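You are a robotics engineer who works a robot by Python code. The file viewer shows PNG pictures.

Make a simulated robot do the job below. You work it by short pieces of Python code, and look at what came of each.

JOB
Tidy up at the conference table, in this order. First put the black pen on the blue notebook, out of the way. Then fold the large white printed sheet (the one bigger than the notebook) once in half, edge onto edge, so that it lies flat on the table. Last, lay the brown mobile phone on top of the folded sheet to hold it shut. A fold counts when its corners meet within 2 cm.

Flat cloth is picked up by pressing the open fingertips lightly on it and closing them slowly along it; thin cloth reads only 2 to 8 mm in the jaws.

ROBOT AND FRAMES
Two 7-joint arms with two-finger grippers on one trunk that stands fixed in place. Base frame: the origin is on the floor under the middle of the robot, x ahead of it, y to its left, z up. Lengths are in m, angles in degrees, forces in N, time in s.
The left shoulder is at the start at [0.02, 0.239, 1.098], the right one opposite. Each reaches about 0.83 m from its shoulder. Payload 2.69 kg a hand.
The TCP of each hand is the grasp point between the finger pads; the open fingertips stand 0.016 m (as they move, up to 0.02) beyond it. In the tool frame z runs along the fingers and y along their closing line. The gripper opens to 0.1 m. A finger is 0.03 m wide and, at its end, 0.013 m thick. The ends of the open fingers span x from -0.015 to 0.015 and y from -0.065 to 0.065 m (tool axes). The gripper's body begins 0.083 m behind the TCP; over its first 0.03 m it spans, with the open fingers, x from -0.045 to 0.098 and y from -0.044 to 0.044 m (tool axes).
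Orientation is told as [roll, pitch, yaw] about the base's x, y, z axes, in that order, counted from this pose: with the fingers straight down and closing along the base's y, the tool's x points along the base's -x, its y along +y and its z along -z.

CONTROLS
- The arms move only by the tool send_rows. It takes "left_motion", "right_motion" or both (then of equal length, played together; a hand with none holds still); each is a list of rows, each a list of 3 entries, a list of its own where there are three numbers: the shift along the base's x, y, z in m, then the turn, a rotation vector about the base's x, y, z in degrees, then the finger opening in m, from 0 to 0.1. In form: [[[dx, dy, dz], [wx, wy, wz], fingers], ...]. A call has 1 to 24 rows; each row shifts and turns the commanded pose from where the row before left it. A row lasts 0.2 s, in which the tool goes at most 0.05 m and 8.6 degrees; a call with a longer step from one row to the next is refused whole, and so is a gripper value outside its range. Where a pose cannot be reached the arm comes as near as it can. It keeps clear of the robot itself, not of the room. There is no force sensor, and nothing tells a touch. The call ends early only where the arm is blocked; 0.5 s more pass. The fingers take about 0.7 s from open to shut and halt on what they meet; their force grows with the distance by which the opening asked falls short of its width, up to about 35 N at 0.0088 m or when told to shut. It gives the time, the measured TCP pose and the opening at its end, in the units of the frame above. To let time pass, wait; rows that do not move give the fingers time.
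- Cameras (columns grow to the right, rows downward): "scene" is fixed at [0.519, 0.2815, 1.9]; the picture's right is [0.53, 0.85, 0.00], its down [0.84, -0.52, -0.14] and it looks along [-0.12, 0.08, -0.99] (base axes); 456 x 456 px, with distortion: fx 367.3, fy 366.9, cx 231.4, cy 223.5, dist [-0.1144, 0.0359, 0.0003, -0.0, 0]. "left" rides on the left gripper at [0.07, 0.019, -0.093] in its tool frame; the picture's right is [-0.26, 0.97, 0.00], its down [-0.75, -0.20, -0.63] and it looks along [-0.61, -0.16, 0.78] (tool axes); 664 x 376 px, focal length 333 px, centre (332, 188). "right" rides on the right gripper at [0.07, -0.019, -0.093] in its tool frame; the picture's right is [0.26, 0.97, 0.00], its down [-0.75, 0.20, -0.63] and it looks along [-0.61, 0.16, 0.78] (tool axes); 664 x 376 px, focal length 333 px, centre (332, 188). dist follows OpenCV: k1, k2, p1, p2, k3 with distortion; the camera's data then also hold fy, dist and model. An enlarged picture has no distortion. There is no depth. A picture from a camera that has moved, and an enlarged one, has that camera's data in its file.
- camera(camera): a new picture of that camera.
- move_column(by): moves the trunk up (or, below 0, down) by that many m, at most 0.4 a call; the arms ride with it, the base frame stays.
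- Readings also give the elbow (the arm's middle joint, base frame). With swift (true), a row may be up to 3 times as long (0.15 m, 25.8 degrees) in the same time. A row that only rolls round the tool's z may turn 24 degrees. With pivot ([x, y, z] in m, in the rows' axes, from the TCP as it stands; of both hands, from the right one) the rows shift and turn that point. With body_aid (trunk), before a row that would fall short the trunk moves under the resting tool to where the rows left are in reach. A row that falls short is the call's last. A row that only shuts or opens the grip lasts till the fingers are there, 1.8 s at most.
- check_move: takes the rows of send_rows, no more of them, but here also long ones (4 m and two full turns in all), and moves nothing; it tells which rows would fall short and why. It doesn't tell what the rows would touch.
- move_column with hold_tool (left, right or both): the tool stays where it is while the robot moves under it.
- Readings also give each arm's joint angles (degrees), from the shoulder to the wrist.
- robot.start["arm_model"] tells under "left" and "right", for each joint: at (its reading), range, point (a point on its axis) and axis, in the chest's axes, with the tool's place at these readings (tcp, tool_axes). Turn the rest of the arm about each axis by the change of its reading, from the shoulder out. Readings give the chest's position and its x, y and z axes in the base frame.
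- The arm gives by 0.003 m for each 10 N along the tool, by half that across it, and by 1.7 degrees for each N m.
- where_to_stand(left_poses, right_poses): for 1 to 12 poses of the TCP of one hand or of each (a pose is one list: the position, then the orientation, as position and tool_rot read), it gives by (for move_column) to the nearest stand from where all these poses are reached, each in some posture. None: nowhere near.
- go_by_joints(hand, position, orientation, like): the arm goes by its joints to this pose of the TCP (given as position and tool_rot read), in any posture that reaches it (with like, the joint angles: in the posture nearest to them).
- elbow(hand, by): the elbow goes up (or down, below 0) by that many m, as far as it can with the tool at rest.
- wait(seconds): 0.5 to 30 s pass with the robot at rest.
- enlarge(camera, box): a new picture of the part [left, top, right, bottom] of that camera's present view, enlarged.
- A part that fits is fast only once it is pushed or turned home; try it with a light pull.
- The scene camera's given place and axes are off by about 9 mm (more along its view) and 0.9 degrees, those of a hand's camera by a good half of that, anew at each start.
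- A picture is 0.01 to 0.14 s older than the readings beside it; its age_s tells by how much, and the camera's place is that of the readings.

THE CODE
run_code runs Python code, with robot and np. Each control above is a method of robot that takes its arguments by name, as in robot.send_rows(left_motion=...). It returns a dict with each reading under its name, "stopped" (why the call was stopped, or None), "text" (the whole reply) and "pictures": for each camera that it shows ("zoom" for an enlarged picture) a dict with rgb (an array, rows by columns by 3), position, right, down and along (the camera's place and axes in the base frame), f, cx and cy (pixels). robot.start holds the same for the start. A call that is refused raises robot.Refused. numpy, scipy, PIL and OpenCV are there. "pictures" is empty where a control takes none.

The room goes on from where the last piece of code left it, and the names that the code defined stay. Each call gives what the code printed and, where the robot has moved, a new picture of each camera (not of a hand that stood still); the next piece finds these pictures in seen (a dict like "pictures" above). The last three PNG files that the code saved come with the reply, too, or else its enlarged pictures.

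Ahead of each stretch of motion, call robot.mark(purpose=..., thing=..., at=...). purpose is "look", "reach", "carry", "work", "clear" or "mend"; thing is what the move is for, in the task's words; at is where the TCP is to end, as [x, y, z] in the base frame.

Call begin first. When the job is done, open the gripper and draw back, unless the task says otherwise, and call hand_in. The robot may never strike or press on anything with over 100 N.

Request:
begin()

```text
The code runs in /workdir/runs/start0.
t: 0.0
left_position: [0.2983, 0.4172, 1.0439]
left_tool_rot: [-0.1, 0.8, -0.1]
left_finger_gap: 0.0999
left_joint angles: [171.9, -1.0, -37.6, 122.4, 7.5, -52.0, -41.9]
left_elbow: [0.0899, 0.2518, 1.4175]
right_position: [0.4296, 0.0359, 0.9963]
right_tool_rot: [-0.1, 0.0, 0.0]
right_finger_gap: 0.1002
right_joint angles: [115.8, 6.4, 77.6, 87.5, 115.3, 82.6, -103.3]
right_elbow: [0.3154, -0.244, 1.2332]
trunk travel left (down, up): [-0.325, 0.365]
chest position: [0.0193, -0.0006, 1.0985]
chest axes: [[0.9999, -0.0001, -0.0172], [0.0001, 1.0, -0.0001], [0.0172, 0.0001, 0.9999]]
at 0 s; pictures: scene, right, left
```

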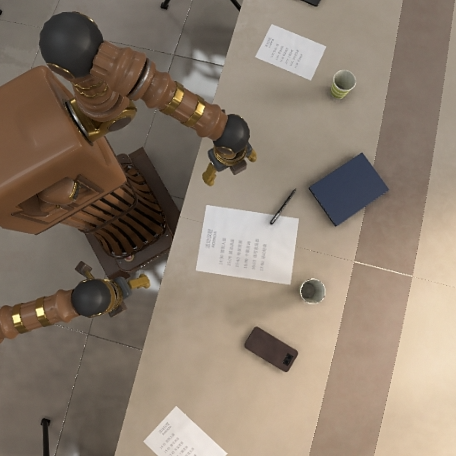

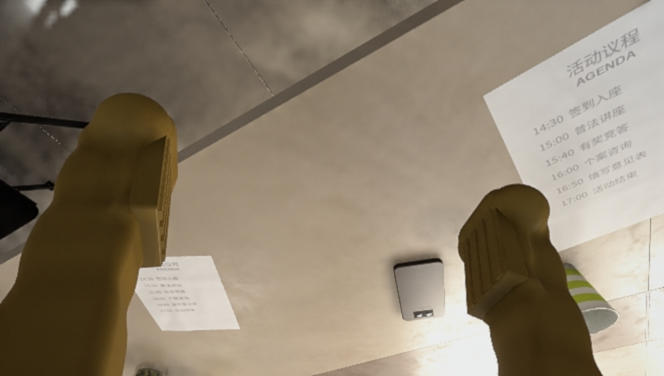

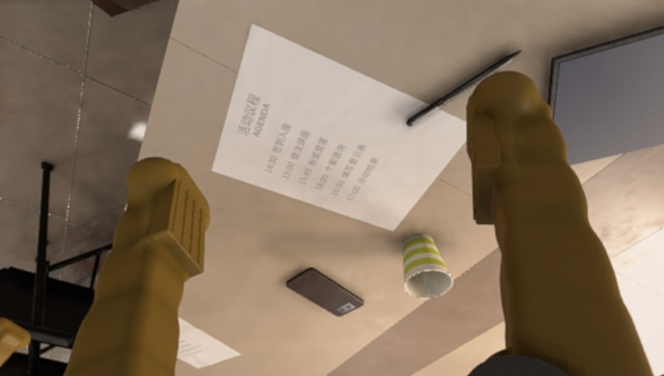

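```python
import numpy as np, cv2, json
from PIL import Image
S=robot.start
print(S.keys())
for k,p in S['pictures'].items():
    print(k,{a:(b if a!='rgb' else b.shape) for a,b in p.items()})
print(S['arm_model'])
z1=robot.enlarge(camera='scene',box=[180,170,340,330])
print(z1['text'])
Z1=z1['pictures']['zoom']
print({a:(b if a!='rgb' else b.shape) for a,b in Z1.items()})
z2=robot.enlarge(camera='scene',box=[255,135,400,280]);Z2=z2['pictures']['zoom']
z3=robot.enlarge(camera='scene',box=[225,265,345,385]);Z3=z3['pictures']['zoom']
```

```text
dict_keys(['stopped', 'text', 't', 'left_position', 'left_tool_rot', 'left_finger_gap', 'left_joint angles', 'left_elbow', 'right_position', 'right_tool_rot', 'right_finger_gap', 'right_joint angles', 'right_elbow', 'trunk travel left (down, up)', 'chest position', 'chest axes', 'pictures', 'arm_model'])
scene {'position': array([0.519 , 0.2815, 1.9   ]), 'right': array([0.5295, 0.8483, 0.    ]), 'down': array([ 0.8394, -0.5239, -0.1443]), 'along': array([-0.1224,  0.0764, -0.9895]), 'f': 367.3, 'cx': 231.4, 'cy': 223.5, 'fy': 366.9, 'dist': array([-0.1144,  0.0359,  0.0003, -0.    ,  0.    ]), 'model': 'radial', 'age_s': 0.084, 'rgb': (456, 456, 3)}
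right {'position': array([0.3602, 0.017 , 1.0885]), 'right': array([-2.584e-01,  9.660e-01, -5.000e-04]), 'down': array([0.7503, 0.201 , 0.6298]), 'along': array([ 0.6085,  0.1624, -0.7768]), 'f': 332.8, 'cx': 332.0, 'cy': 188.0, 'age_s': 0.046, 'rgb': (376, 664, 3)}
left {'position': array([0.2309, 0.4358, 1.1383]), 'right': array([ 0.2577,  0.9662, -0.0063]), 'down': array([ 0.7589, -0.1984,  0.6202]), 'along': array([ 0.598 , -0.1646, -0.7845]), 'f': 332.8, 'cx': 332.0, 'cy': 188.0, 'age_s': 0.034, 'rgb': (376, 664, 3)}
{'left': {'at': [171.91, -0.96, -37.58, 122.4, 7.54, -51.95, -41.9], 'range': [[-66.0, 170.0], [-23.0, 147.0], [-147.0, 147.0], [2.0, 144.0], [-164.0, 164.0], [-115.0, 115.0], [-172.0, 172.0]], 'point': [[0.0011, 0.1697, 0.0005], [0.0011, 0.2388, 0.0005], [0.013, 0.2371, 0.0964], [0.0642, 0.2514, 0.3177], [0.1368, 0.3105, 0.2834], [0.258, 0.4165, 0.1609], [0.2591, 0.4164, 0.1059]], 'axis': [[0.0, -1.0, -0.0001], [-0.9923, 0.0, 0.1236], [-0.1236, 0.0168, -0.9922], [-0.6036, 0.7924, 0.0886], [-0.5988, -0.5239, 0.6057], [0.6674, -0.7445, 0.0159], [-0.0205, 0.003, 0.9998]], 'slides': [False, False, False, False, False, False, False], 'tcp': [0.2622, 0.4159, -0.0441], 'tool_axes': [[-0.9998, 0.0002, -0.0205], [0.0003, 1.0, -0.0029], [0.0205, -0.003, -0.9998]]}, 'right': {'at': [115.77, 6.44, 77.65, 87.52, 115.25, 82.58, -103.32], 'range': [[-66.0, 170.0], [-23.0, 147.0], [-147.0, 147.0], [2.0, 144.0], [-164.0, 164.0], [-115.0, 115.0], [-172.0, 172.0]], 'point': [[0.0011, -0.1698, 0.0004], [0.0011, -0.2389, 0.0004], [0.0869, -0.2497, 0.0437], [0.2929, -0.2464, 0.1405], [0.341, -0.159, 0.1423], [0.388, 0.0362, 0.1175], [0.3899, 0.0362, 0.0626]], 'axis': [[0.0, -1.0, -0.0001], [0.4503, 0.0, -0.8929], [0.8873, -0.1123, 0.4474], [-0.4184, 0.2126, 0.883], [0.2325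, 0.9649, -0.1221], [-0.9726, 0.2301, -0.0331], [0.0338, -0.0009, -0.9994]], 'slides': [False, False, False, False, False, False, False], 'tcp': [0.3949, 0.0361, -0.0873], 'tool_axes': [[-0.9994, -0.0003, -0.0338], [-0.0003, 1.0, -0.0009], [0.0338, -0.0009, -0.9994]]}}
2.80 times; it has an f, cx and cy of its own
{'position': array([0.519 , 0.2815, 1.9   ]), 'right': array([0.5295, 0.8483, 0.    ]), 'down': array([ 0.8394, -0.5239, -0.1443]), 'along': array([-0.1224,  0.0764, -0.9895]), 'f': 1028.2, 'cx': 145.7, 'cy': 151.8, 'age_s': 0.084, 'rgb': (456, 456, 3)}
at 0 s; pictures: 002_zoom.png, 003_zoom.png, 004_zoom.png
```

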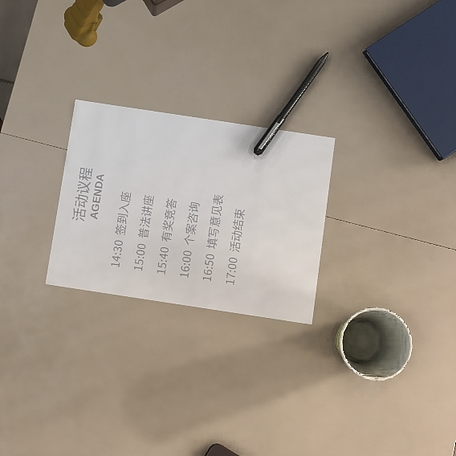

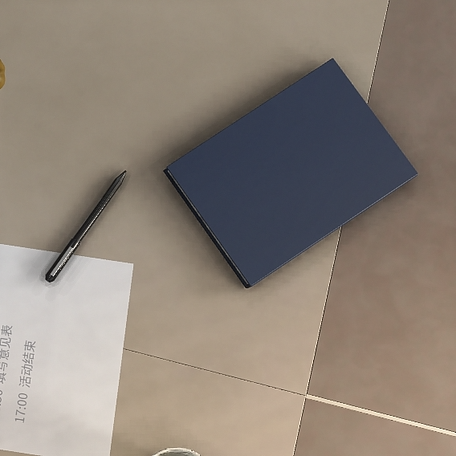

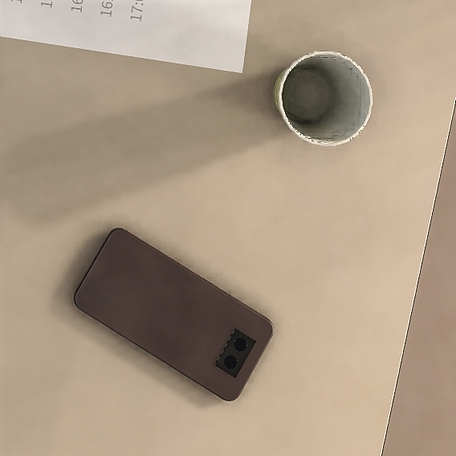

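```python
def ray(p,u,v):
    if 'dist' in p and p.get('dist') is not None:
        K=np.array([[p['f'],0,p['cx']],[0,p.get('fy',p['f']),p['cy']],[0,0,1]])
        x,y=cv2.undistortPoints(np.array([[[u,v]]],float),K,np.array(p['dist'],float))[0,0]
    else:
        x=(u-p['cx'])/p['f'];y=(v-p['cy'])/p['f']
    d=x*np.array(p['right'])+y*np.array(p['down'])+np.array(p['along'])
    return np.array(p['position']),d/np.linalg.norm(d)
def hit(p,u,v,z):
    o,d=ray(p,u,v);return o+d*(z-o[2])/d[2]
def tri(rs):
    A=np.zeros((3,3));b=np.zeros(3)
    for o,d in rs:
        M=np.eye(3)-np.outer(d,d);A+=M;b+=M@o
    x=np.linalg.solve(A,b)
    return x,[np.linalg.norm(np.cross(x-o,d)) for o,d in rs]
def proj(p,X):
    d=np.array(X,float)-p['position'];x=d@p['right']/(d@p['along']);y=d@p['down']/(d@p['along'])
    if p.get('dist') is not None:
        k1,k2=p['dist'][:2];r2=x*x+y*y;s=1+k1*r2+k2*r2*r2;x*=s;y*=s
    return np.array([p['cx']+p['f']*x,p['cy']+p.get('fy',p['f'])*y])
np.set_printoptions(precision=4,suppress=True,linewidth=160)
L1=robot.enlarge(camera='left',box=[190,10,550,250])['pictures']['zoom']
L2=robot.enlarge(camera='left',box=[260,200,480,340])['pictures']['zoom']
R1=robot.enlarge(camera='right',box=[364,0,664,340])['pictures']['zoom']
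for p in (L1,L2,R1):print({a:(b if a!='rgb' else b.shape) for a,b in p.items()})
```

```text
{'position': array([0.2309, 0.4358, 1.1383]), 'right': array([ 0.2577,  0.9662, -0.0063]), 'down': array([ 0.7589, -0.1984,  0.6202]), 'along': array([ 0.598 , -0.1646, -0.7845]), 'f': 521.3, 'cx': 272.5, 'cy': 278.9, 'age_s': 0.034, 'rgb': (376, 664, 3)}
{'position': array([0.2309, 0.4358, 1.1383]), 'right': array([ 0.2577,  0.9662, -0.0063]), 'down': array([ 0.7589, -0.1984,  0.6202]), 'along': array([ 0.598 , -0.1646, -0.7845]), 'f': 893.7, 'cx': 229.9, 'cy': -32.2, 'age_s': 0.034, 'rgb': (376, 664, 3)}
{'position': array([0.3602, 0.017 , 1.0885]), 'right': array([-0.2584,  0.966 , -0.0005]), 'down': array([0.7503, 0.201 , 0.6298]), 'along': array([ 0.6085,  0.1624, -0.7768]), 'f': 368.0, 'cx': 296.8, 'cy': 207.9, 'age_s': 0.046, 'rgb': (376, 664, 3)}
at 0 s; pictures: 005_zoom.png, 006_zoom.png, 007_zoom.png
```

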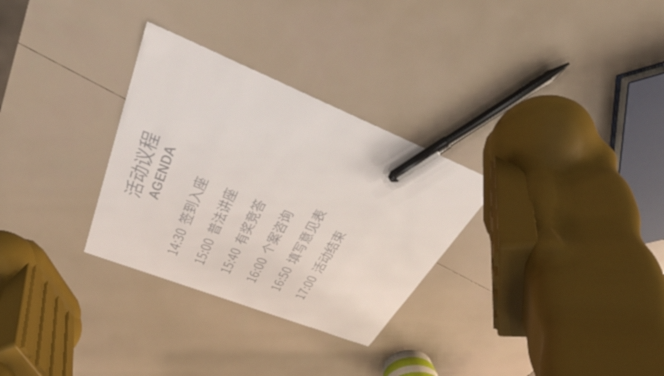

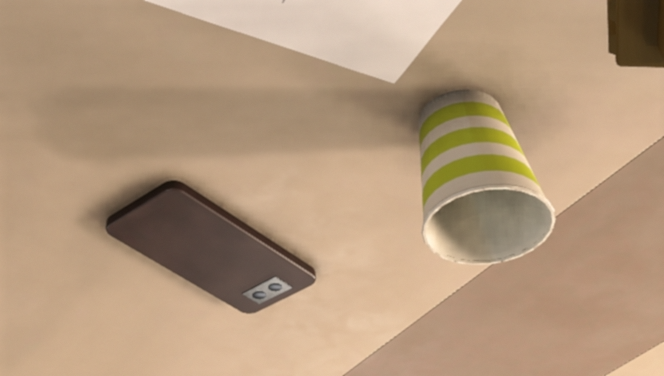

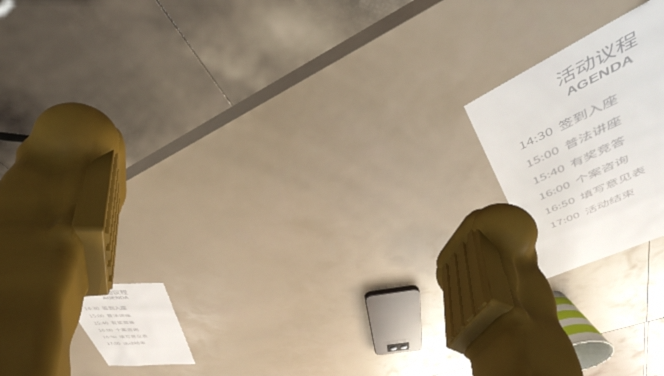

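```python
def crop(p,u,v,r=20,s=10):
    im=p['rgb'];H,W=im.shape[:2]
    M=np.array([[s,0,-(u-r)*s],[0,s,-(v-r)*s]],float)
    o=cv2.warpAffine(im,M,(2*r*s,2*r*s),flags=cv2.INTER_CUBIC)
    cv2.drawMarker(o,(r*s,r*s),(255,0,0),cv2.MARKER_CROSS,14,1)
    return o
obs={'A':[(Z1,76,99.5),(L1,147,21)],'D':[(Z1,46,284),(L1,84,251),(R1,464.5,105)],'C':[(Z1,312,324),(L1,368,346)],
'tip':[(Z1,327.5,52),(L1,569,63)],'butt':[(Z1,256,154),(L1,390,181)]}
for k,o in obs.items():
    print(k,tri([ray(*a) for a in o]))
print('D LR',tri([ray(*a) for a in obs['D'][1:]]))
ims=[crop(*a,r=12,s=8) for k in 'ADC' for a in obs[k]]+[crop(Z1,335,138,12,8)]
Image.fromarray(np.vstack([np.hstack(ims[:4]),np.hstack(ims[4:])])).save('c.png')
for z in (0.72,0.74,0.75,0.76):
    P=[hit(Z1,*uv,z) for uv in [(76,99.5),(335,138),(312,324),(46,284)]]
    print(z,[np.round(np.linalg.norm(P[i]-P[(i+1)%4]),4) for i in range(4)],np.array(P)[:,:2].ravel())
```

```text
A (array([0.2863, 0.3337, 0.7648]), [np.float64(0.0005670790344601573), np.float64(0.0005670790344602069)])
D (array([0.4486, 0.2013, 0.7638]), [np.float64(0.004382630329083621), np.float64(0.004324474918436401), np.float64(0.0070714883372242675)])
C (array([0.637 , 0.4264, 0.7519]), [np.float64(0.0023055596910403517), np.float64(0.0023055596910404683)])
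tip (array([0.3894, 0.6076, 0.7536]), [np.float64(0.0002258472515539447), np.float64(0.0002258472515537051)])
butt (array([0.4456, 0.4732, 0.7609]), [np.float64(0.0003804730731811432), np.float64(0.00038047307318102964)])
D LR (array([0.4516, 0.2026, 0.7608]), [np.float64(0.005160812679797634), np.float64(0.005160812679797489)])
0.72 [np.float64(0.3048), np.float64(0.2156), np.float64(0.3051), np.float64(0.2162)] [0.2775 0.3362 0.4758 0.5678 0.6399 0.428  0.442  0.1958]
0.74 [np.float64(0.2997), np.float64(0.2119), np.float64(0.2999), np.float64(0.2126)] [0.2816 0.3353 0.4765 0.5629 0.6378 0.4255 0.4433 0.1972]
0.75 [np.float64(0.2971), np.float64(0.2101), np.float64(0.2974), np.float64(0.2107)] [0.2837 0.3348 0.4769 0.5605 0.6368 0.4243 0.4439 0.198 ]
0.76 [np.float64(0.2945), np.float64(0.2083), np.float64(0.2948), np.float64(0.2089)] [0.2857 0.3344 0.4772 0.5581 0.6358 0.423  0.4446 0.1987]
at 0 s; pictures: c.png
```

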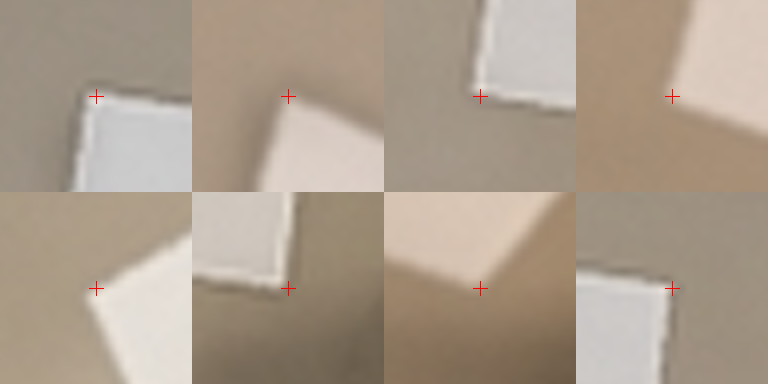

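```python
SC=S['pictures']['scene']
ZT=0.75
nb=np.array([hit(Z2,*uv,0.768) for uv in [(166,169),(332,58),(417,173),(249,287)]])
print('notebook',nb,nb.mean(0),[np.linalg.norm(nb[i]-nb[(i+1)%4]) for i in range(4)])
ph=np.array([hit(Z3,*uv,0.758) for uv in [(114,222),(280,319),(235,407),(69,306)]])
print('phone',ph,ph.mean(0),[np.linalg.norm(ph[i]-ph[(i+1)%4]) for i in range(4)])
print('cup rim',tri([ray(Z3,324,98),ray(L2,489,225)]), 'cup base',hit(L2,462,112,ZT),hit(Z3,307,97,ZT))
print('edge',[hit(SC,*uv,ZT) for uv in [(241,0),(181,217),(115,456)]])
print('cup2',hit(SC,343,82,0.84))
print('pen',hit(Z2,126,171,0.755),hit(Z2,48,281,0.755))
from scipy.spatial.transform import Rotation as Rot
def Rm(rpy): return Rot.from_euler('xyz',rpy,degrees=True)
r=robot.check_move(left_motion=[[[0.119,0.123,-0.19],[0,0,-67],0.04],[[0,0,-0.085],[0,0,0],0.04],[[0,0,0.08],[0,0,0],0.0],[[0.1,0.17,0.0],[0,0,0],0.0],[[0,0,-0.06],[0,0,0],0.0]])
print(r['text'])
```

```text
notebook [[0.4122 0.6399 0.768 ]
 [0.4051 0.8555 0.768 ]
 [0.554  0.859  0.768 ]
 [0.5604 0.6432 0.768 ]] [0.4829 0.7494 0.768 ] [np.float64(0.21567012714146772), np.float64(0.14902224383957413), np.float64(0.21595013593589898), np.float64(0.14822627876868114)]
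phone [[0.6818 0.2656 0.758 ]
 [0.8192 0.3397 0.758 ]
 [0.8572 0.2706 0.758 ]
 [0.7187 0.1981 0.758 ]] [0.7692 0.2685 0.758 ] [np.float64(0.15614439855454096), np.float64(0.0788921299102459), np.float64(0.15627837511478418), np.float64(0.07692951134887016)]
cup rim (array([0.6791, 0.4615, 0.8318]), [np.float64(0.0037985299325057065), np.float64(0.003798529932505611)]) cup base [0.6765 0.4665 0.75  ] [0.6828 0.4594 0.75  ]
edge [array([-0.3022,  0.8352,  0.75  ]), array([0.2742, 0.2454, 0.75  ]), array([ 0.7961, -0.3089,  0.75  ])]
cup2 [0.1895 0.9057 0.84  ]
pen [0.3905 0.6071 0.755 ] [0.4453 0.474  0.755 ]
left hand would fall short: row 4, 5 (row 4: the arm is stretched; short by 0.062 m and 0.0 degrees; no clear posture reaches the last pose from here; with body_aid the robot looks for a place from which the rows are in reach)
at 0 s; pictures: scene
```

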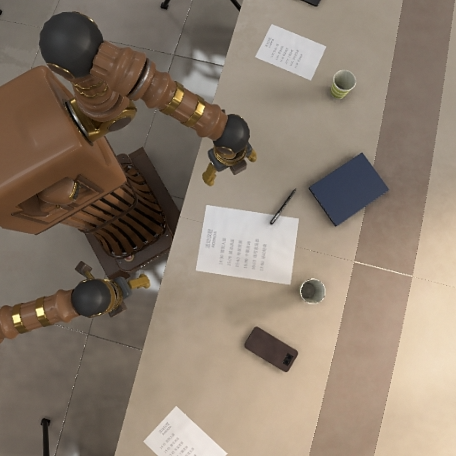

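```python
a=robot.enlarge(camera='left',box=[60,140,260,300])['pictures']['zoom']
b=robot.enlarge(camera='right',box=[420,170,620,330])['pictures']['zoom']
c=robot.enlarge(camera='right',box=[30,80,260,280])['pictures']['zoom']
```

```text
at 0 s; pictures: 010_zoom.png, 011_zoom.png, 012_zoom.png
```

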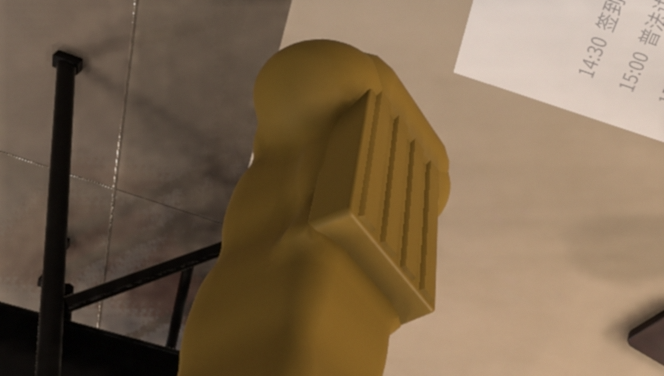

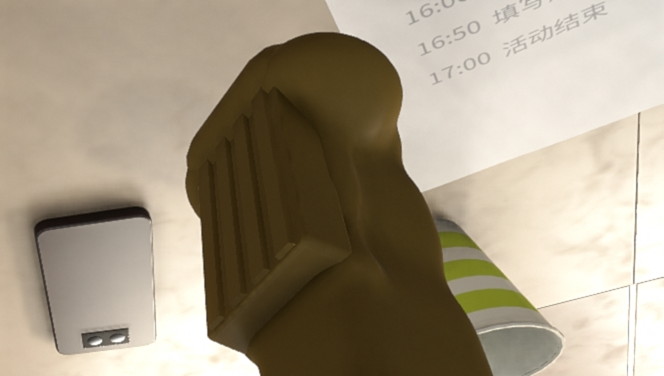

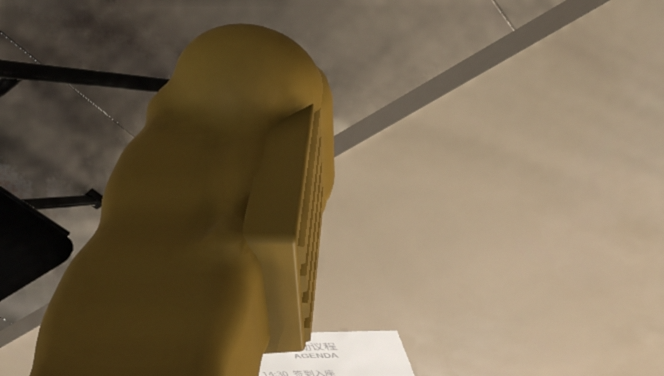

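```python
R0=np.diag([-1.,1,-1])
def toolR(rpy): return Rm(rpy).as_matrix()@R0
def rpy_of(T): return Rot.from_matrix(T@R0).as_euler('xyz',degrees=True)
AM=S['arm_model']
def fk(q,hand='left',chest=None,axes=None):
    m=AM[hand];R=np.eye(3);t=np.zeros(3);pts=[];axs=[]
    for i in range(7):
        p=np.array(m['point'][i]);a=np.array(m['axis'][i]);a/=np.linalg.norm(a)
        pts.append(R@p+t);axs.append(R@a)
        Ri=Rot.from_rotvec(a*np.radians(q[i]-m['at'][i])).as_matrix()
        t=R@(p-Ri@p)+t;R=R@Ri
    tcp=R@np.array(m['tcp'])+t;T=R@np.array(m['tool_axes']).T
    C=np.array(S['chest axes'] if axes is None else axes).T;c=np.array(S['chest position'] if chest is None else chest)
    return C@tcp+c,C@T,np.array(pts)@C.T+c,np.array(axs)@C.T
print(fk(S['left_joint angles'])[:2],toolR(S['left_tool_rot']))
poses=[[[0.421,0.533,0.772],[0,20,-67.3]],[[0.470,0.735,0.79],[0,20,-115]],[[0.535,0.467,0.767],[0,0,-40.5]],[[0.36,0.26,0.78],[40,0,-40.5]],[[0.76,0.264,0.772],[0,50,-152]]]
for ps in [poses]+[[p] for p in poses]:
    try:
        r=robot.where_to_stand(left_poses=ps);print(r['text'])
    except Exception as e: print('ERR',e)
```

```text
(array([0.2805, 0.4153, 1.0499]), array([[-1.0001,  0.0005,  0.0021],
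       [ 0.0005,  1.    , -0.0025],
       [-0.0021, -0.0024, -1.0001]])) [[-0.9999  0.0017 -0.014 ]
 [ 0.0017  1.     -0.0017]
 [ 0.014  -0.0017 -0.9999]]
ERR a pose must be a list of 6 entries
ERR a pose must be a list of 6 entries
ERR a pose must be a list of 6 entries
ERR a pose must be a list of 6 entries
ERR a pose must be a list of 6 entries
ERR a pose must be a list of 6 entries
at 0 s; pictures: none, as the robot has not moved
```

```python
for ps in [poses]+[[p] for p in poses]:
    try:
        r=robot.where_to_stand(left_poses=[p[0]+p[1] for p in ps]);print(r['text'])
    except Exception as e: print('ERR',e)
def delta(p0,T0,p1,T1,g):
    return [list(map(float,np.array(p1)-np.array(p0))),list(map(float,Rot.from_matrix(T1@T0.T).as_rotvec(degrees=True))),float(g)]
def chk(wps,hand='left',start=None,dz=0):
    p,T=start if start is not None else (np.array(S[hand+'_position']),toolR(S[hand+'_tool_rot']))
    rows=[]
    for pos,rpy in wps:
        pos=np.array(pos)+[0,0,dz]
        rows.append(delta(p,T,pos,toolR(rpy),0.04));p,T=pos,toolR(rpy)
    r=robot.check_move(**{hand+'_motion':rows});print(r['text']);return r
# the same relative path as it would be with the trunk 0.12 lower
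r=chk([[[0.43,0.51,0.85],[0,20,-67.3]],poses[0],[[0.421,0.533,0.83],[0,20,-67.3]],[[0.47,0.735,0.83],[0,20,-115]],poses[1],[[0.47,0.72,0.85],[0,15,-110]],[[0.535,0.467,0.85],[0,0,-40.5]],poses[2],[[0.45,0.37,0.9],[20,0,-40.5]],poses[3],[[0.40,0.26,0.9],[20,0,-60]],[[0.6,0.24,0.88],[0,30,-120]],[[0.73,0.25,0.83],[0,50,-152]],poses[4]],dz=0.12)
print({k:v for k,v in r.items() if k not in('pictures','text')})
```

```text
by: None
by: -0.1
by: None
by: -0.1
by: -0.1
by: None
left hand would fall short: row 10 (row 10: the arm would meet the robot's body; short by 0.088 m and 10.0 degrees; another posture of the arm reaches the last pose; with body_aid the robot looks for a place from which the rows are in reach)
{'stopped': None, 'left hand would fall short': "row 10 (row 10: the arm would meet the robot's body; short by 0.088 m and 10.0 degrees; another posture of the arm reaches the last pose; with body_aid the robot looks for a place from which the rows are in reach)"}
at 0 s; pictures: scene
```

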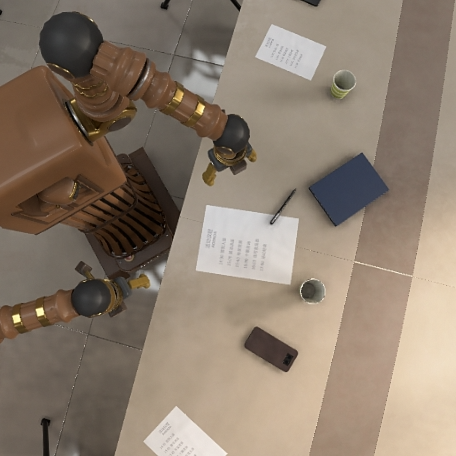

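```python
def chk(wps,hand='left',start=None,dz=0,quiet=False,other=None):
    p,T=start if start is not None else (np.array(S[hand+'_position']),toolR(S[hand+'_tool_rot']))
    rows=[]
    for pos,rpy in wps:
        pos=np.array(pos)+[0,0,dz]
        rows.append(delta(p,T,pos,toolR(rpy),0.04));p,T=pos,toolR(rpy)
    kw={hand+'_motion':rows}
    if other is not None:
        kw[('right' if hand=='left' else 'left')+'_motion']=other+[[[0,0,0],[0,0,0],0.1]]*(len(rows)-len(other))
    r=robot.check_move(**kw)
    return r['text']
pre=[[[0.421,0.533,0.80],[0,20,-67.3]],[[0.47,0.735,0.80],[0,20,-115]],[[0.535,0.467,0.77],[0,0,-40.5]]]
for dz in (0.06,0.12,0.18):
  for roll in (0,20,30,40):
    print(dz,roll,chk(pre+[[[0.45,0.37,0.9],[roll/2,0,-40.5]],[[0.375,0.28,0.78],[roll,0,-40.5]]],dz=dz))
print('right hand away')
for roll in (30,40,55):
    print(roll,chk(pre+[[[0.45,0.37,0.9],[roll/2,0,-40.5]],[[0.375,0.28,0.78],[roll,0,-40.5]]],dz=0.12,other=[[[0,-0.2,0.05],[0,0,0],0.1]]))
```

```text
0.06 0 every row is in reach
0.06 20 every row is in reach
0.06 30 every row is in reach
0.06 40 every row is in reach
0.12 0 every row is in reach
0.12 20 every row is in reach
0.12 30 left hand would fall short: row 5 (row 5: the arm would meet the robot's body; short by 0.032 m and 3.0 degrees; another posture of the arm reaches the last pose; with body_aid the robot looks for a place from which the rows are in reach)
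0.12 40 left hand would fall short: row 5 (row 5: the arm would meet the robot's body; short by 0.074 m and 9.0 degrees; another posture of the arm reaches the last pose; with body_aid the robot looks for a place from which the rows are in reach)
0.18 0 every row is in reach
0.18 20 every row is in reach
0.18 30 left hand would fall short: row 5 (row 5: the arm would meet the robot's body; short by 0.016 m and 1.0 degrees; another posture of the arm reaches the last pose; with body_aid the robot looks for a place from which the rows are in reach)
0.18 40 left hand would fall short: row 5 (row 5: the arm would meet the robot's body; short by 0.061 m and 7.0 degrees; another posture of the arm reaches the last pose; with body_aid the robot looks for a place from which the rows are in reach)
right hand away
30 left hand would fall short: row 5 (row 5: the arm would meet the robot's body; short by 0.032 m and 3.0 degrees; another posture of the arm reaches the last pose; with body_aid the robot looks for a place from which the rows are in reach)
40 left hand would fall short: row 5 (row 5: the arm would meet the robot's body; short by 0.074 m and 9.0 degrees; another posture of the arm reaches the last pose; with body_aid the robot looks for a place from which the rows are in reach)
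55 left hand would fall short: row 5 (row 5: the arm would meet the robot's body; short by 0.118 m and 20.0 degrees; another posture of the arm reaches the last pose; with body_aid the robot looks for a place from which the rows are in reach)
at 0 s; pictures: scene
```

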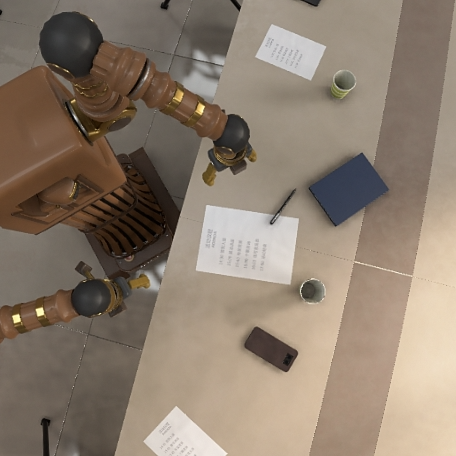

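```python
for dz in (0.0,0.03,0.06,0.08):
  for roll in (45,55):
    print(dz,roll,chk(pre+[[[0.45,0.37,0.9],[roll/2,0,-40.5]],[[0.375,0.28,0.78],[roll,0,-40.5]]],dz=dz)[:150])
for dz in (0.06,0.12,0.18,0.22):
  for t in (35,45,55):
    print('phone',dz,t,chk(pre+[[[0.45,0.37,0.85],[0,0,-60]],[[0.6,0.26,0.88],[0,25,-120]],[[0.73,0.25,0.83],[0,t,-152]],[[0.76,0.264,0.772],[0,t,-152]]],dz=dz)[:150])
```

```text
0.0 45 every row is in reach
0.0 55 every row is in reach
0.03 45 every row is in reach
0.03 55 every row is in reach
0.06 45 left hand would fall short: row 5 (row 5: the arm would meet the robot's body; short by 0.031 m and 4.0 degrees; another posture of the arm reaches th
0.06 55 left hand would fall short: row 5 (row 5: the arm would meet the robot's body; short by 0.063 m and 10.0 degrees; another posture of the arm reaches t
0.08 45 left hand would fall short: row 5 (row 5: the arm would meet the robot's body; short by 0.098 m and 13.0 degrees; another posture of the arm reaches t
0.08 55 left hand would fall short: row 5 (row 5: the arm would meet the robot's body; short by 0.124 m and 21.0 degrees; another posture of the arm reaches t
phone 0.06 35 left hand would fall short: row 7 (row 7: the arm is stretched; short by 0.034 m and 0.0 degrees; no clear posture reaches the last pose from here; wi
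phone 0.06 45 every row is in reach
phone 0.06 55 left hand would fall short: row 6 (row 6: the arm would meet the robot's body; short by 0.022 m and 7.0 degrees; another posture of the arm reaches th
phone 0.12 35 left hand would fall short: row 7 (row 7: the arm is stretched; short by 0.027 m and 0.0 degrees; no clear posture reaches the last pose from here; it
phone 0.12 45 every row is in reach
phone 0.12 55 every row is in reach
phone 0.18 35 left hand would fall short: row 7 (row 7: the arm is stretched; short by 0.033 m and 0.0 degrees; no clear posture reaches the last pose from here; it
phone 0.18 45 every row is in reach
phone 0.18 55 every row is in reach
phone 0.22 35 left hand would fall short: row 7 (row 7: the arm is stretched; short by 0.045 m and 0.0 degrees; no clear posture reaches the last pose from here; it
phone 0.22 45 every row is in reach
phone 0.22 55 every row is in reach
at 0 s; pictures: scene
```

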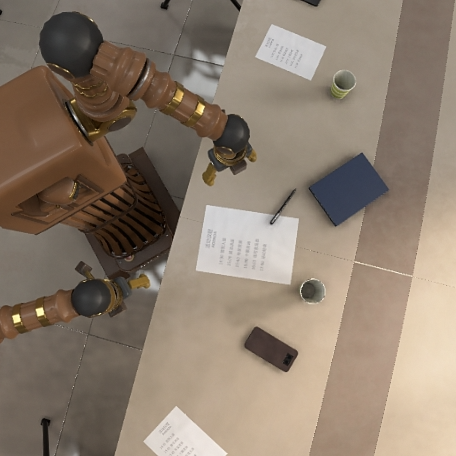

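```python
from scipy.interpolate import CubicSpline, PchipInterpolator
from scipy.spatial.transform import RotationSpline, Slerp
CMD={h:[np.array(S[h+'_position']),toolR(S[h+'_tool_rot']),0.1] for h in('left','right')}
LOG=[]
def plan(hand,wps,vmax=0.04,wmax=7.5,n=None,ease=True):
    p0,T0,g0=CMD[hand]
    P=[p0]+[np.array(w[0],float) for w in wps]
    Ts=[T0]+[(toolR(w[1]) if np.shape(w[1])==(3,) else w[1]) for w in wps]
    G=[g0]+[w[2] for w in wps]
    d=[max(np.linalg.norm(P[i+1]-P[i])/vmax,Rot.from_matrix(Ts[i+1]@Ts[i].T).magnitude()*180/np.pi/wmax,1e-3) for i in range(len(wps))]
    s=np.r_[0,np.cumsum(d)]
    fp=PchipInterpolator(s,np.array(P));fr=Slerp(s,Rot.from_matrix(np.array(Ts)))
    N=n or max(2,int(np.ceil(s[-1]))+(1 if ease else 0))
    while True:
        w=np.ones(N)
        if ease and N>=3: w[0]=0.55;w[-1]=0.4
        if ease and N>=6: w[1]=0.9;w[-2]=0.8
        ss=np.clip(np.r_[0,np.cumsum(w)]/w.sum()*s[-1],0,s[-1])
        pp=fp(ss);TT=fr(ss).as_matrix();gg=np.interp(ss,s,G)
        rows=[delta(pp[i],TT[i],pp[i+1],TT[i+1],gg[i+1]) for i in range(N)]
        if max(np.linalg.norm(r[0]) for r in rows)<=0.049 and max(np.linalg.norm(r[1]) for r in rows)<=8.5: return rows
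        N+=1
def advance(hand,rows):
    for r in rows:
        CMD[hand][0]=CMD[hand][0]+np.array(r[0]);CMD[hand][1]=Rot.from_rotvec(r[1],degrees=True).as_matrix()@CMD[hand][1];CMD[hand][2]=r[2]
def report(r,hands=('left',)):
    for h in hands:
        print(h,'t',r['t'],'stop',r['stopped'],'pos',r[h+'_position'],'rot',r[h+'_tool_rot'],'gap',r[h+'_finger_gap'],'| cmd',CMD[h][0],rpy_of(CMD[h][1]).round(1),'err mm',((np.array(r[h+'_position'])-CMD[h][0])*1000).round(1))
        print('   q',r[h+'_joint angles'],'elbow',r[h+'_elbow'],'chest',r['chest position'])
def send(hand,rows,**kw):
    global LAST
    for i in range(0,len(rows),24):
        r=robot.send_rows(**{hand+'_motion':rows[i:i+24]},**kw);advance(hand,rows[i:i+24]);LAST=r;LOG.append(r)
        if r['stopped']: print('STOPPED',r['text']);break
    report(r,(hand,));return r
def go(hand,wps,check=True,**kw):
    rows=plan(hand,wps,**kw)
    if check:
        t=robot.check_move(**{hand+'_motion':rows[:24]})['text']
        if 'every row' not in t: print('NOT MOVED',t);return None
    return send(hand,rows)
print(chk([[[0.425,0.523,0.85],[0,20,-67.3]],[[0.421,0.533,0.77],[0,20,-67.3]],[[0.43,0.55,0.83],[0,20,-70]],[[0.47,0.73,0.83],[0,20,-115]],[[0.47,0.732,0.785],[0,20,-115]]]))
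robot.mark(purpose='reach',thing='black pen',at=[0.421,0.533,0.772])
r=go('left',[[[0.427,0.519,0.85],[0,20,-67.3],0.04]])
print(r['text'],r['pictures'].keys())
```

```text
every row is in reach
left t 3.7 stop None pos [0.4252, 0.5151, 0.8517] rot [-0.4, 19.9, -67.3] gap 0.0395 | cmd [0.427 0.519 0.85 ] [  0.   20.  -67.3] err mm [-1.8 -3.9  1.7]
   q [129.3, 14.4, -24.0, 93.2, -17.1, -34.9, -79.0] elbow [0.2772, 0.3325, 1.2745] chest [0.0194, -0.0006, 1.0988]
t: 3.7
left_position: [0.4252, 0.5151, 0.8517]
left_tool_rot: [-0.4, 19.9, -67.3]
left_finger_gap: 0.0395
left_joint angles: [129.3, 14.4, -24.0, 93.2, -17.1, -34.9, -79.0]
left_elbow: [0.2772, 0.3325, 1.2745]
right_position: [0.4281, 0.0356, 0.9957]
right_tool_rot: [-0.1, 0.1, 0.0]
right_finger_gap: 0.1002
right_joint angles: [115.7, 6.6, 77.6, 87.7, 115.2, 82.5, -103.3]
right_elbow: [0.3137, -0.247, 1.2327]
left joints allow a turn about the tool's z of: [120.0, -310.0]
trunk travel left (down, up): [-0.325, 0.365]
chest position: [0.0194, -0.0006, 1.0988]
chest axes: [[0.9999, -0.0001, -0.0172], [0.0001, 1.0, -0.0001], [0.0172, 0.0001, 0.9999]] dict_keys([])
at 4 s; pictures: scene, left
```

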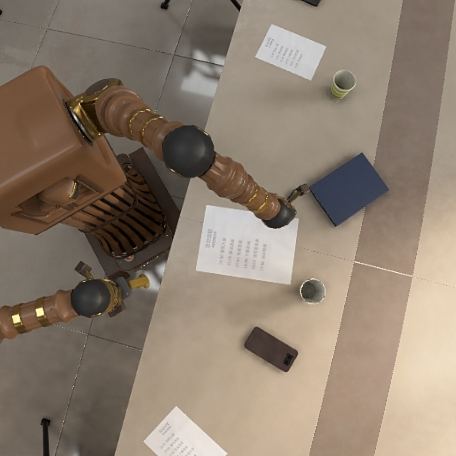

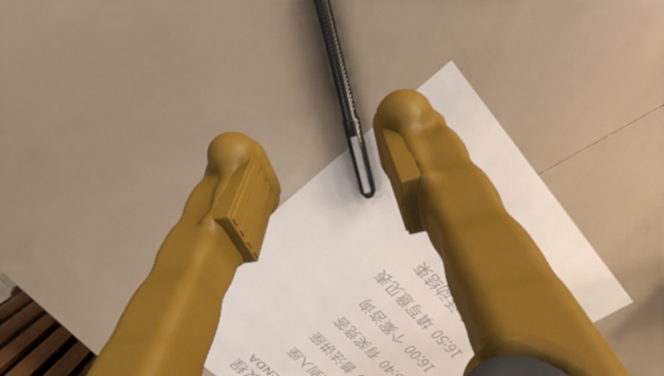

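```python
V={'L0':S['pictures']['left'],'R0':S['pictures']['right'],'L1':seen['left']}
p=V['L1'];print({a:b for a,b in p.items() if a!='rgb'})
def subcorner(p,u,v,w=5):
    g=cv2.cvtColor(p['rgb'],cv2.COLOR_RGB2GRAY).astype(np.float32)
    c=cv2.cornerSubPix(g,np.array([[[u,v]]],np.float32),(w,w),(-1,-1),(3,50,0.001))
    return c[0,0].astype(float)
print(subcorner(p,451,60),subcorner(p,633,302))
for z in (0.745,0.75,0.755,0.76):
    B=hit(p,*subcorner(p,451,60),z);C=hit(p,*subcorner(p,633,302),z);print(z,B,C,np.linalg.norm(B-C))
print('C',tri([ray(p,*subcorner(p,633,302)),ray(L1,368,346)]))
print('butt',tri([ray(p,369,196),ray(L1,390,181)]))
print('pen pts',hit(p,369,196,0.757),hit(p,321,0,0.757),hit(p,345,100,0.757))
H1=robot.enlarge(camera='left',box=[230,0,490,220])['pictures']['zoom']
r=robot.camera(camera='left');print(r['text'])
```

```text
{'position': array([0.4293, 0.5546, 0.9615]), 'right': array([ 0.9838,  0.1514, -0.0957]), 'down': array([ 0.1751, -0.925 ,  0.3371]), 'along': array([-0.0375, -0.3484, -0.9366]), 'f': 332.8, 'cx': 332.0, 'cy': 188.0, 'age_s': 0.029}
[450.9952  59.6288] [632.7034 301.5114]
0.745 [0.4778 0.5669 0.745 ] [0.6465 0.4289 0.745 ] 0.21793518304124118
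0.75 [0.4767 0.5666 0.75  ] [0.6415 0.4318 0.75  ] 0.21290203793636261
0.755 [0.4756 0.5663 0.755 ] [0.6365 0.4347 0.755 ] 0.20786889283148408
0.76 [0.4745 0.566  0.76  ] [0.6315 0.4376 0.76  ] 0.20283574772660545
C (array([0.6471, 0.4284, 0.7436]), [np.float64(0.0005605868167709978), np.float64(0.0005605868167708891)])
butt (array([0.4473, 0.4754, 0.7553]), [np.float64(0.0018809117758662138), np.float64(0.0018809117758660941)])
pen pts [0.4459 0.4776 0.757 ] [0.3986 0.5854 0.757 ] [0.4203 0.5352 0.757 ]
taken
at 4 s; pictures: 062_zoom.png
```

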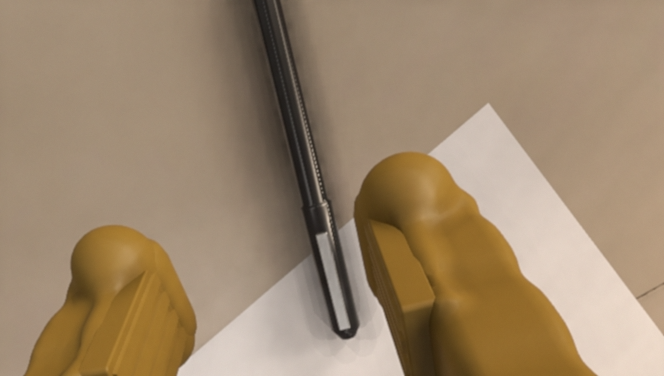

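```python
from scipy.optimize import least_squares
from scipy.ndimage import map_coordinates, gaussian_filter
def sphere_fit(p,u,v,rad,a0,a1):
    im=p['rgb'].astype(float);sat=(im[...,0]-im[...,2])/(im.sum(2)+20)
    sat=gaussian_filter(sat,0.7);pts=[]
    for a in np.radians(np.arange(a0,a1,4)):
        rr=np.arange(rad*0.6,rad*1.4,0.25);xs=u+rr*np.cos(a);ys=v-rr*np.sin(a)
        s=map_coordinates(sat,[ys,xs],order=1);g=np.gradient(s);k=np.argmin(g);pts.append((xs[k],ys[k]))
    pts=np.array(pts);D=np.c_[(pts[:,0]-p['cx'])/p['f'],(pts[:,1]-p['cy'])/p['f'],np.ones(len(pts))];D/=np.linalg.norm(D,axis=1)[:,None]
    def res(x):
        c=np.array([x[0],x[1],1]);c/=np.linalg.norm(c);return (np.arccos(D@c)-x[2])*p['f']
    o=least_squares(res,[(u-p['cx'])/p['f'],(v-p['cy'])/p['f'],rad/p['f']],loss='soft_l1',f_scale=0.5)
    c=np.array([o.x[0],o.x[1],1]);c/=np.linalg.norm(c)
    return c,o.x[2],np.median(np.abs(res(o.x))),pts
F={}
F['1a']=sphere_fit(H1,110,262,38,60,200);F['1b']=sphere_fit(H1,407,200,48,20,140)
F['0a']=sphere_fit(V['L0'],155,185,29,70,200);F['0b']=sphere_fit(V['L0'],503,106,35,10,140)
def campose(p): return np.array(p['position']),np.c_[p['right'],p['down'],p['along']]
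o,Rc=campose(V['L1']);T=toolR(r['left_tool_rot']) if 'left_tool_rot' in r else toolR(LAST['left_tool_rot'])
tc=T.T@(o-np.array(LAST['left_position']));Rct=T.T@Rc
print(tc,Rct)
o0,Rc0=campose(V['L0']);T0=toolR(S['left_tool_rot']);print(T0.T@(o0-np.array(S['left_position'])),T0.T@Rc0)
for k,f in F.items():
    d=Rct@f[0];print(k,d,f[1],f[2],'at x=.0085',tc+d*(0.0085-tc[0])/d[0],'r',np.sin(f[1])*(0.0085-tc[0])/d[0])
im=H1['rgb'].copy();im0=V['L0']['rgb'].copy()
for k,f in F.items():
    for q in f[3]: cv2.circle(im if k[0]=='1' else im0,tuple(np.round(q).astype(int)),1,(0,0,255),-1)
Image.fromarray(np.vstack([im,im0])).save('c.png')
```

```text
[ 0.0702  0.0184 -0.0915] [[-0.2582 -0.7512 -0.6074]
 [ 0.9661 -0.1998 -0.1636]
 [ 0.0016 -0.6291  0.7774]]
[ 0.0687  0.0183 -0.0935] [[-0.2561 -0.7505 -0.6092]
 [ 0.9667 -0.1982 -0.1622]
 [ 0.001  -0.6304  0.7764]]
1a [-0.4374 -0.4123  0.7992] 0.06949781642675203 0.16691087535027918 at x=.0085 [ 0.0085 -0.0397  0.0211] r 0.009786595624004768
1b [-0.483   0.0832  0.8717] 0.07996952934922245 0.12433055729012818 at x=.0085 [0.0085 0.029  0.0197] r 0.010196391895437683
0a [-0.4029 -0.5948  0.6956] 0.06551709359666788 0.17117333571391313 at x=.0085 [ 0.0085 -0.0726  0.0149] r 0.010016795137907484
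0b [-0.4785  0.3314  0.8131] 0.08178319862729556 0.11774382700181114 at x=.0085 [0.0085 0.0611 0.0133] r 0.010524684719507809
at 4 s; pictures: c.png
```

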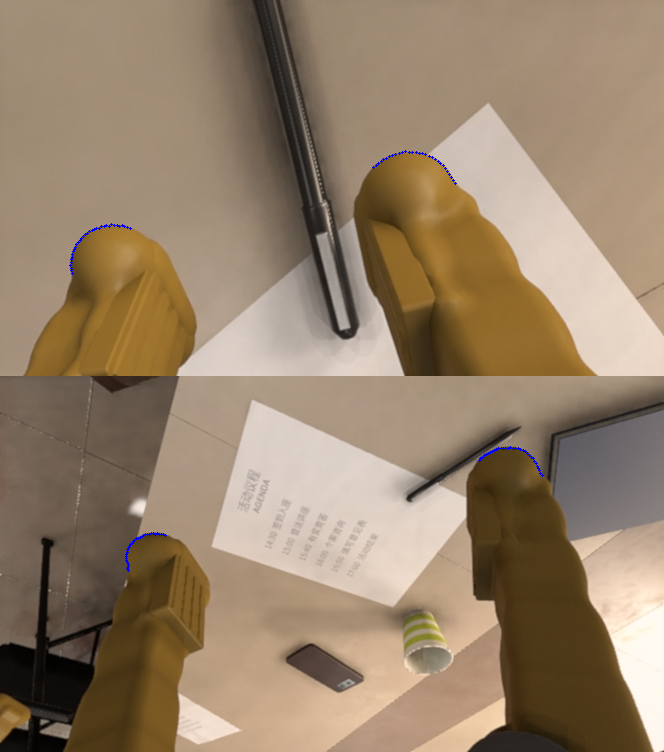

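```python
Rct0=np.array([[-0.2572,-0.7508,-0.6083],[0.9664,-0.199,-0.1629],[0.0013,-0.6298,0.7769]])
U,_,Vt=np.linalg.svd(Rct0);Rct0=U@Vt
def tray(p,u,v): 
    d=Rct0@np.array([(u-p['cx'])/p['f'],(v-p['cy'])/p['f'],1]);return d/np.linalg.norm(d)
tc=np.array([0.0695,0.0184+0.0037,-0.0925])
for nm,uv in dict(nt=(367,88),nb=(353,212),fb=(435,310),ft=(437,160)).items():
    d=tray(a,*uv);print(nm,tc+d*(-0.05-tc[1])/d[1])
H2=robot.enlarge(camera='left',box=[180,120,320,270])['pictures']['zoom']
H3=robot.enlarge(camera='left',box=[340,80,480,245])['pictures']['zoom']
```

```text
nt [ 0.015  -0.05    0.0012]
nb [ 0.0066 -0.05   -0.0166]
fb [-0.0166 -0.05   -0.0164]
ft [-0.004  -0.05    0.0052]
at 4 s; pictures: 064_zoom.png, 065_zoom.png
```

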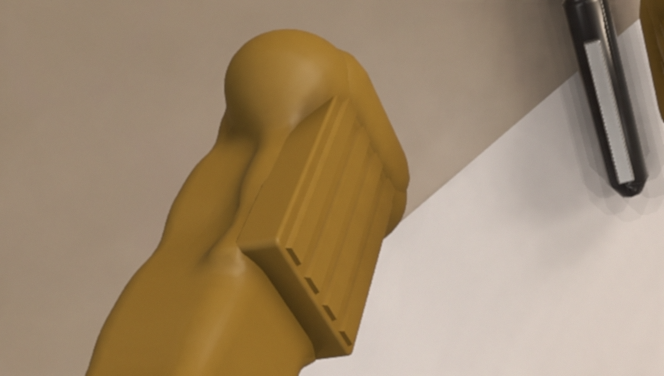

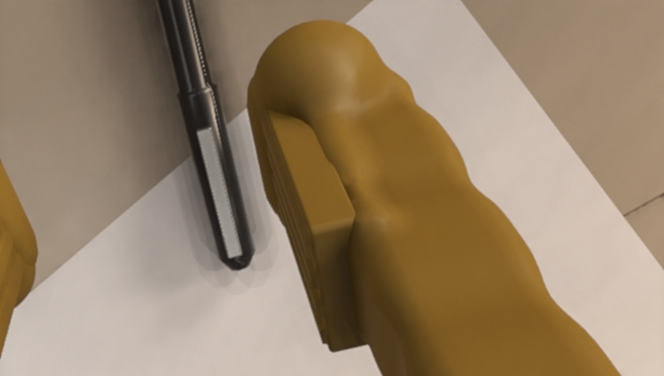

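```python
def gray(p): return cv2.cvtColor(p['rgb'],cv2.COLOR_RGB2GRAY).astype(np.float32)
def edge_line(p,a,b,t0=0.08,t1=0.92,w=4,n=40,skip=None):
    g=gaussian_filter(p['rgb'][...,2].astype(float),0.6);a=np.array(a,float);b=np.array(b,float);d=(b-a)/np.linalg.norm(b-a);nn=np.array([-d[1],d[0]]);pts=[]
    for t in np.linspace(t0,t1,n):
        if skip and any(s0<t<s1 for s0,s1 in skip): continue
        rr=np.arange(-w,w+.01,0.1);q=a+(b-a)*t+rr[:,None]*nn
        s=map_coordinates(g,[q[:,1],q[:,0]],order=3);gr=np.abs(np.gradient(s));k=np.argmax(gr);pts.append(q[k])
    pts=np.array(pts)
    l=cv2.fitLine(pts.astype(np.float32),cv2.DIST_HUBER,0,0.001,0.001).ravel()
    dd=np.abs((pts-l[2:])@np.array([-l[1],l[0]]));return pts[dd<0.8]
# sheet frame: s along AB (0..0.297), t along AD (0..0.21)
E=[]
E+= [('Z1',Z1,'AB',edge_line(Z1,(76,99.5),(335,138),skip=[(0.68,0.82)])),('Z1',Z1,'BC',edge_line(Z1,(335,138),(312,324))),('Z1',Z1,'DC',edge_line(Z1,(46,284),(312,324))),('Z1',Z1,'AD',edge_line(Z1,(76,99.5),(46,284)))]
E+= [('L0',L1,'AB',edge_line(L1,(147,21),(483,174),t1=0.75)),('L0',L1,'BC',edge_line(L1,(483,205),(368,346))),('L0',L1,'DC',edge_line(L1,(84,251),(368,346))),('L0',L1,'AD',edge_line(L1,(147,21),(84,251)))]
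p=V['L1']
E+= [('L1',p,'AB',np.vstack([edge_line(p,(451,60),(418,89),n=10),edge_line(p,(347,151),(279,207),n=20),edge_line(p,(235,275),(203,366),n=3)[:0]])),('L1',p,'BC',edge_line(p,(451,60),(633,302))),('L1',p,'DC',edge_line(p,(633,302),(594,322),n=12,t0=0.15))]
p=V['R0']
E+= [('R0',p,'AD',edge_line(p,(484,96),(648,0))),('R0',p,'DC',edge_line(p,(484,96),(522,184))),('R0',p,'BC',edge_line(p,(562,251),(664,214)))]
print([(e[0],e[2],len(e[3])) for e in E])
# rectified views for matching the print
def rect(p,z,x0,u,scale=2500,W=0.297,Hh=0.21,m=0.01):
    v=np.array([u[1],-u[0]]);ss,tt=np.meshgrid(np.arange(-m,W+m,1/scale),np.arange(-m,Hh+m,1/scale))
    X=np.dstack([x0[0]+ss*u[0]+tt*v[0],x0[1]+ss*u[1]+tt*v[1],np.full_like(ss,z)])-p['position']
    mx=(p['cx']+p['f']*(X@p['right'])/(X@p['along'])).astype(np.float32);my=(p['cy']+p['f']*(X@p['down'])/(X@p['along'])).astype(np.float32)
    return cv2.remap(p['rgb'],mx,my,cv2.INTER_CUBIC),mx,my
u=np.array([0.65,0.76]);u/=np.linalg.norm(u)
RR=[rect(q,0.752,(0.2837,0.3348),u) for q in (Z1,L1,V['L1'],R1)]
Image.fromarray(np.vstack([np.hstack([RR[0][0],RR[1][0]]),np.hstack([RR[2][0],RR[3][0]])])).save('c.png')
```

```text
[('Z1', 'AB', 33), ('Z1', 'BC', 40), ('Z1', 'DC', 40), ('Z1', 'AD', 40), ('L0', 'AB', 40), ('L0', 'BC', 40), ('L0', 'DC', 40), ('L0', 'AD', 40), ('L1', 'AB', 30), ('L1', 'BC', 40), ('L1', 'DC', 12), ('R0', 'AD', 40), ('R0', 'DC', 40), ('R0', 'BC', 40)]
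at 4 s; pictures: c.png
```

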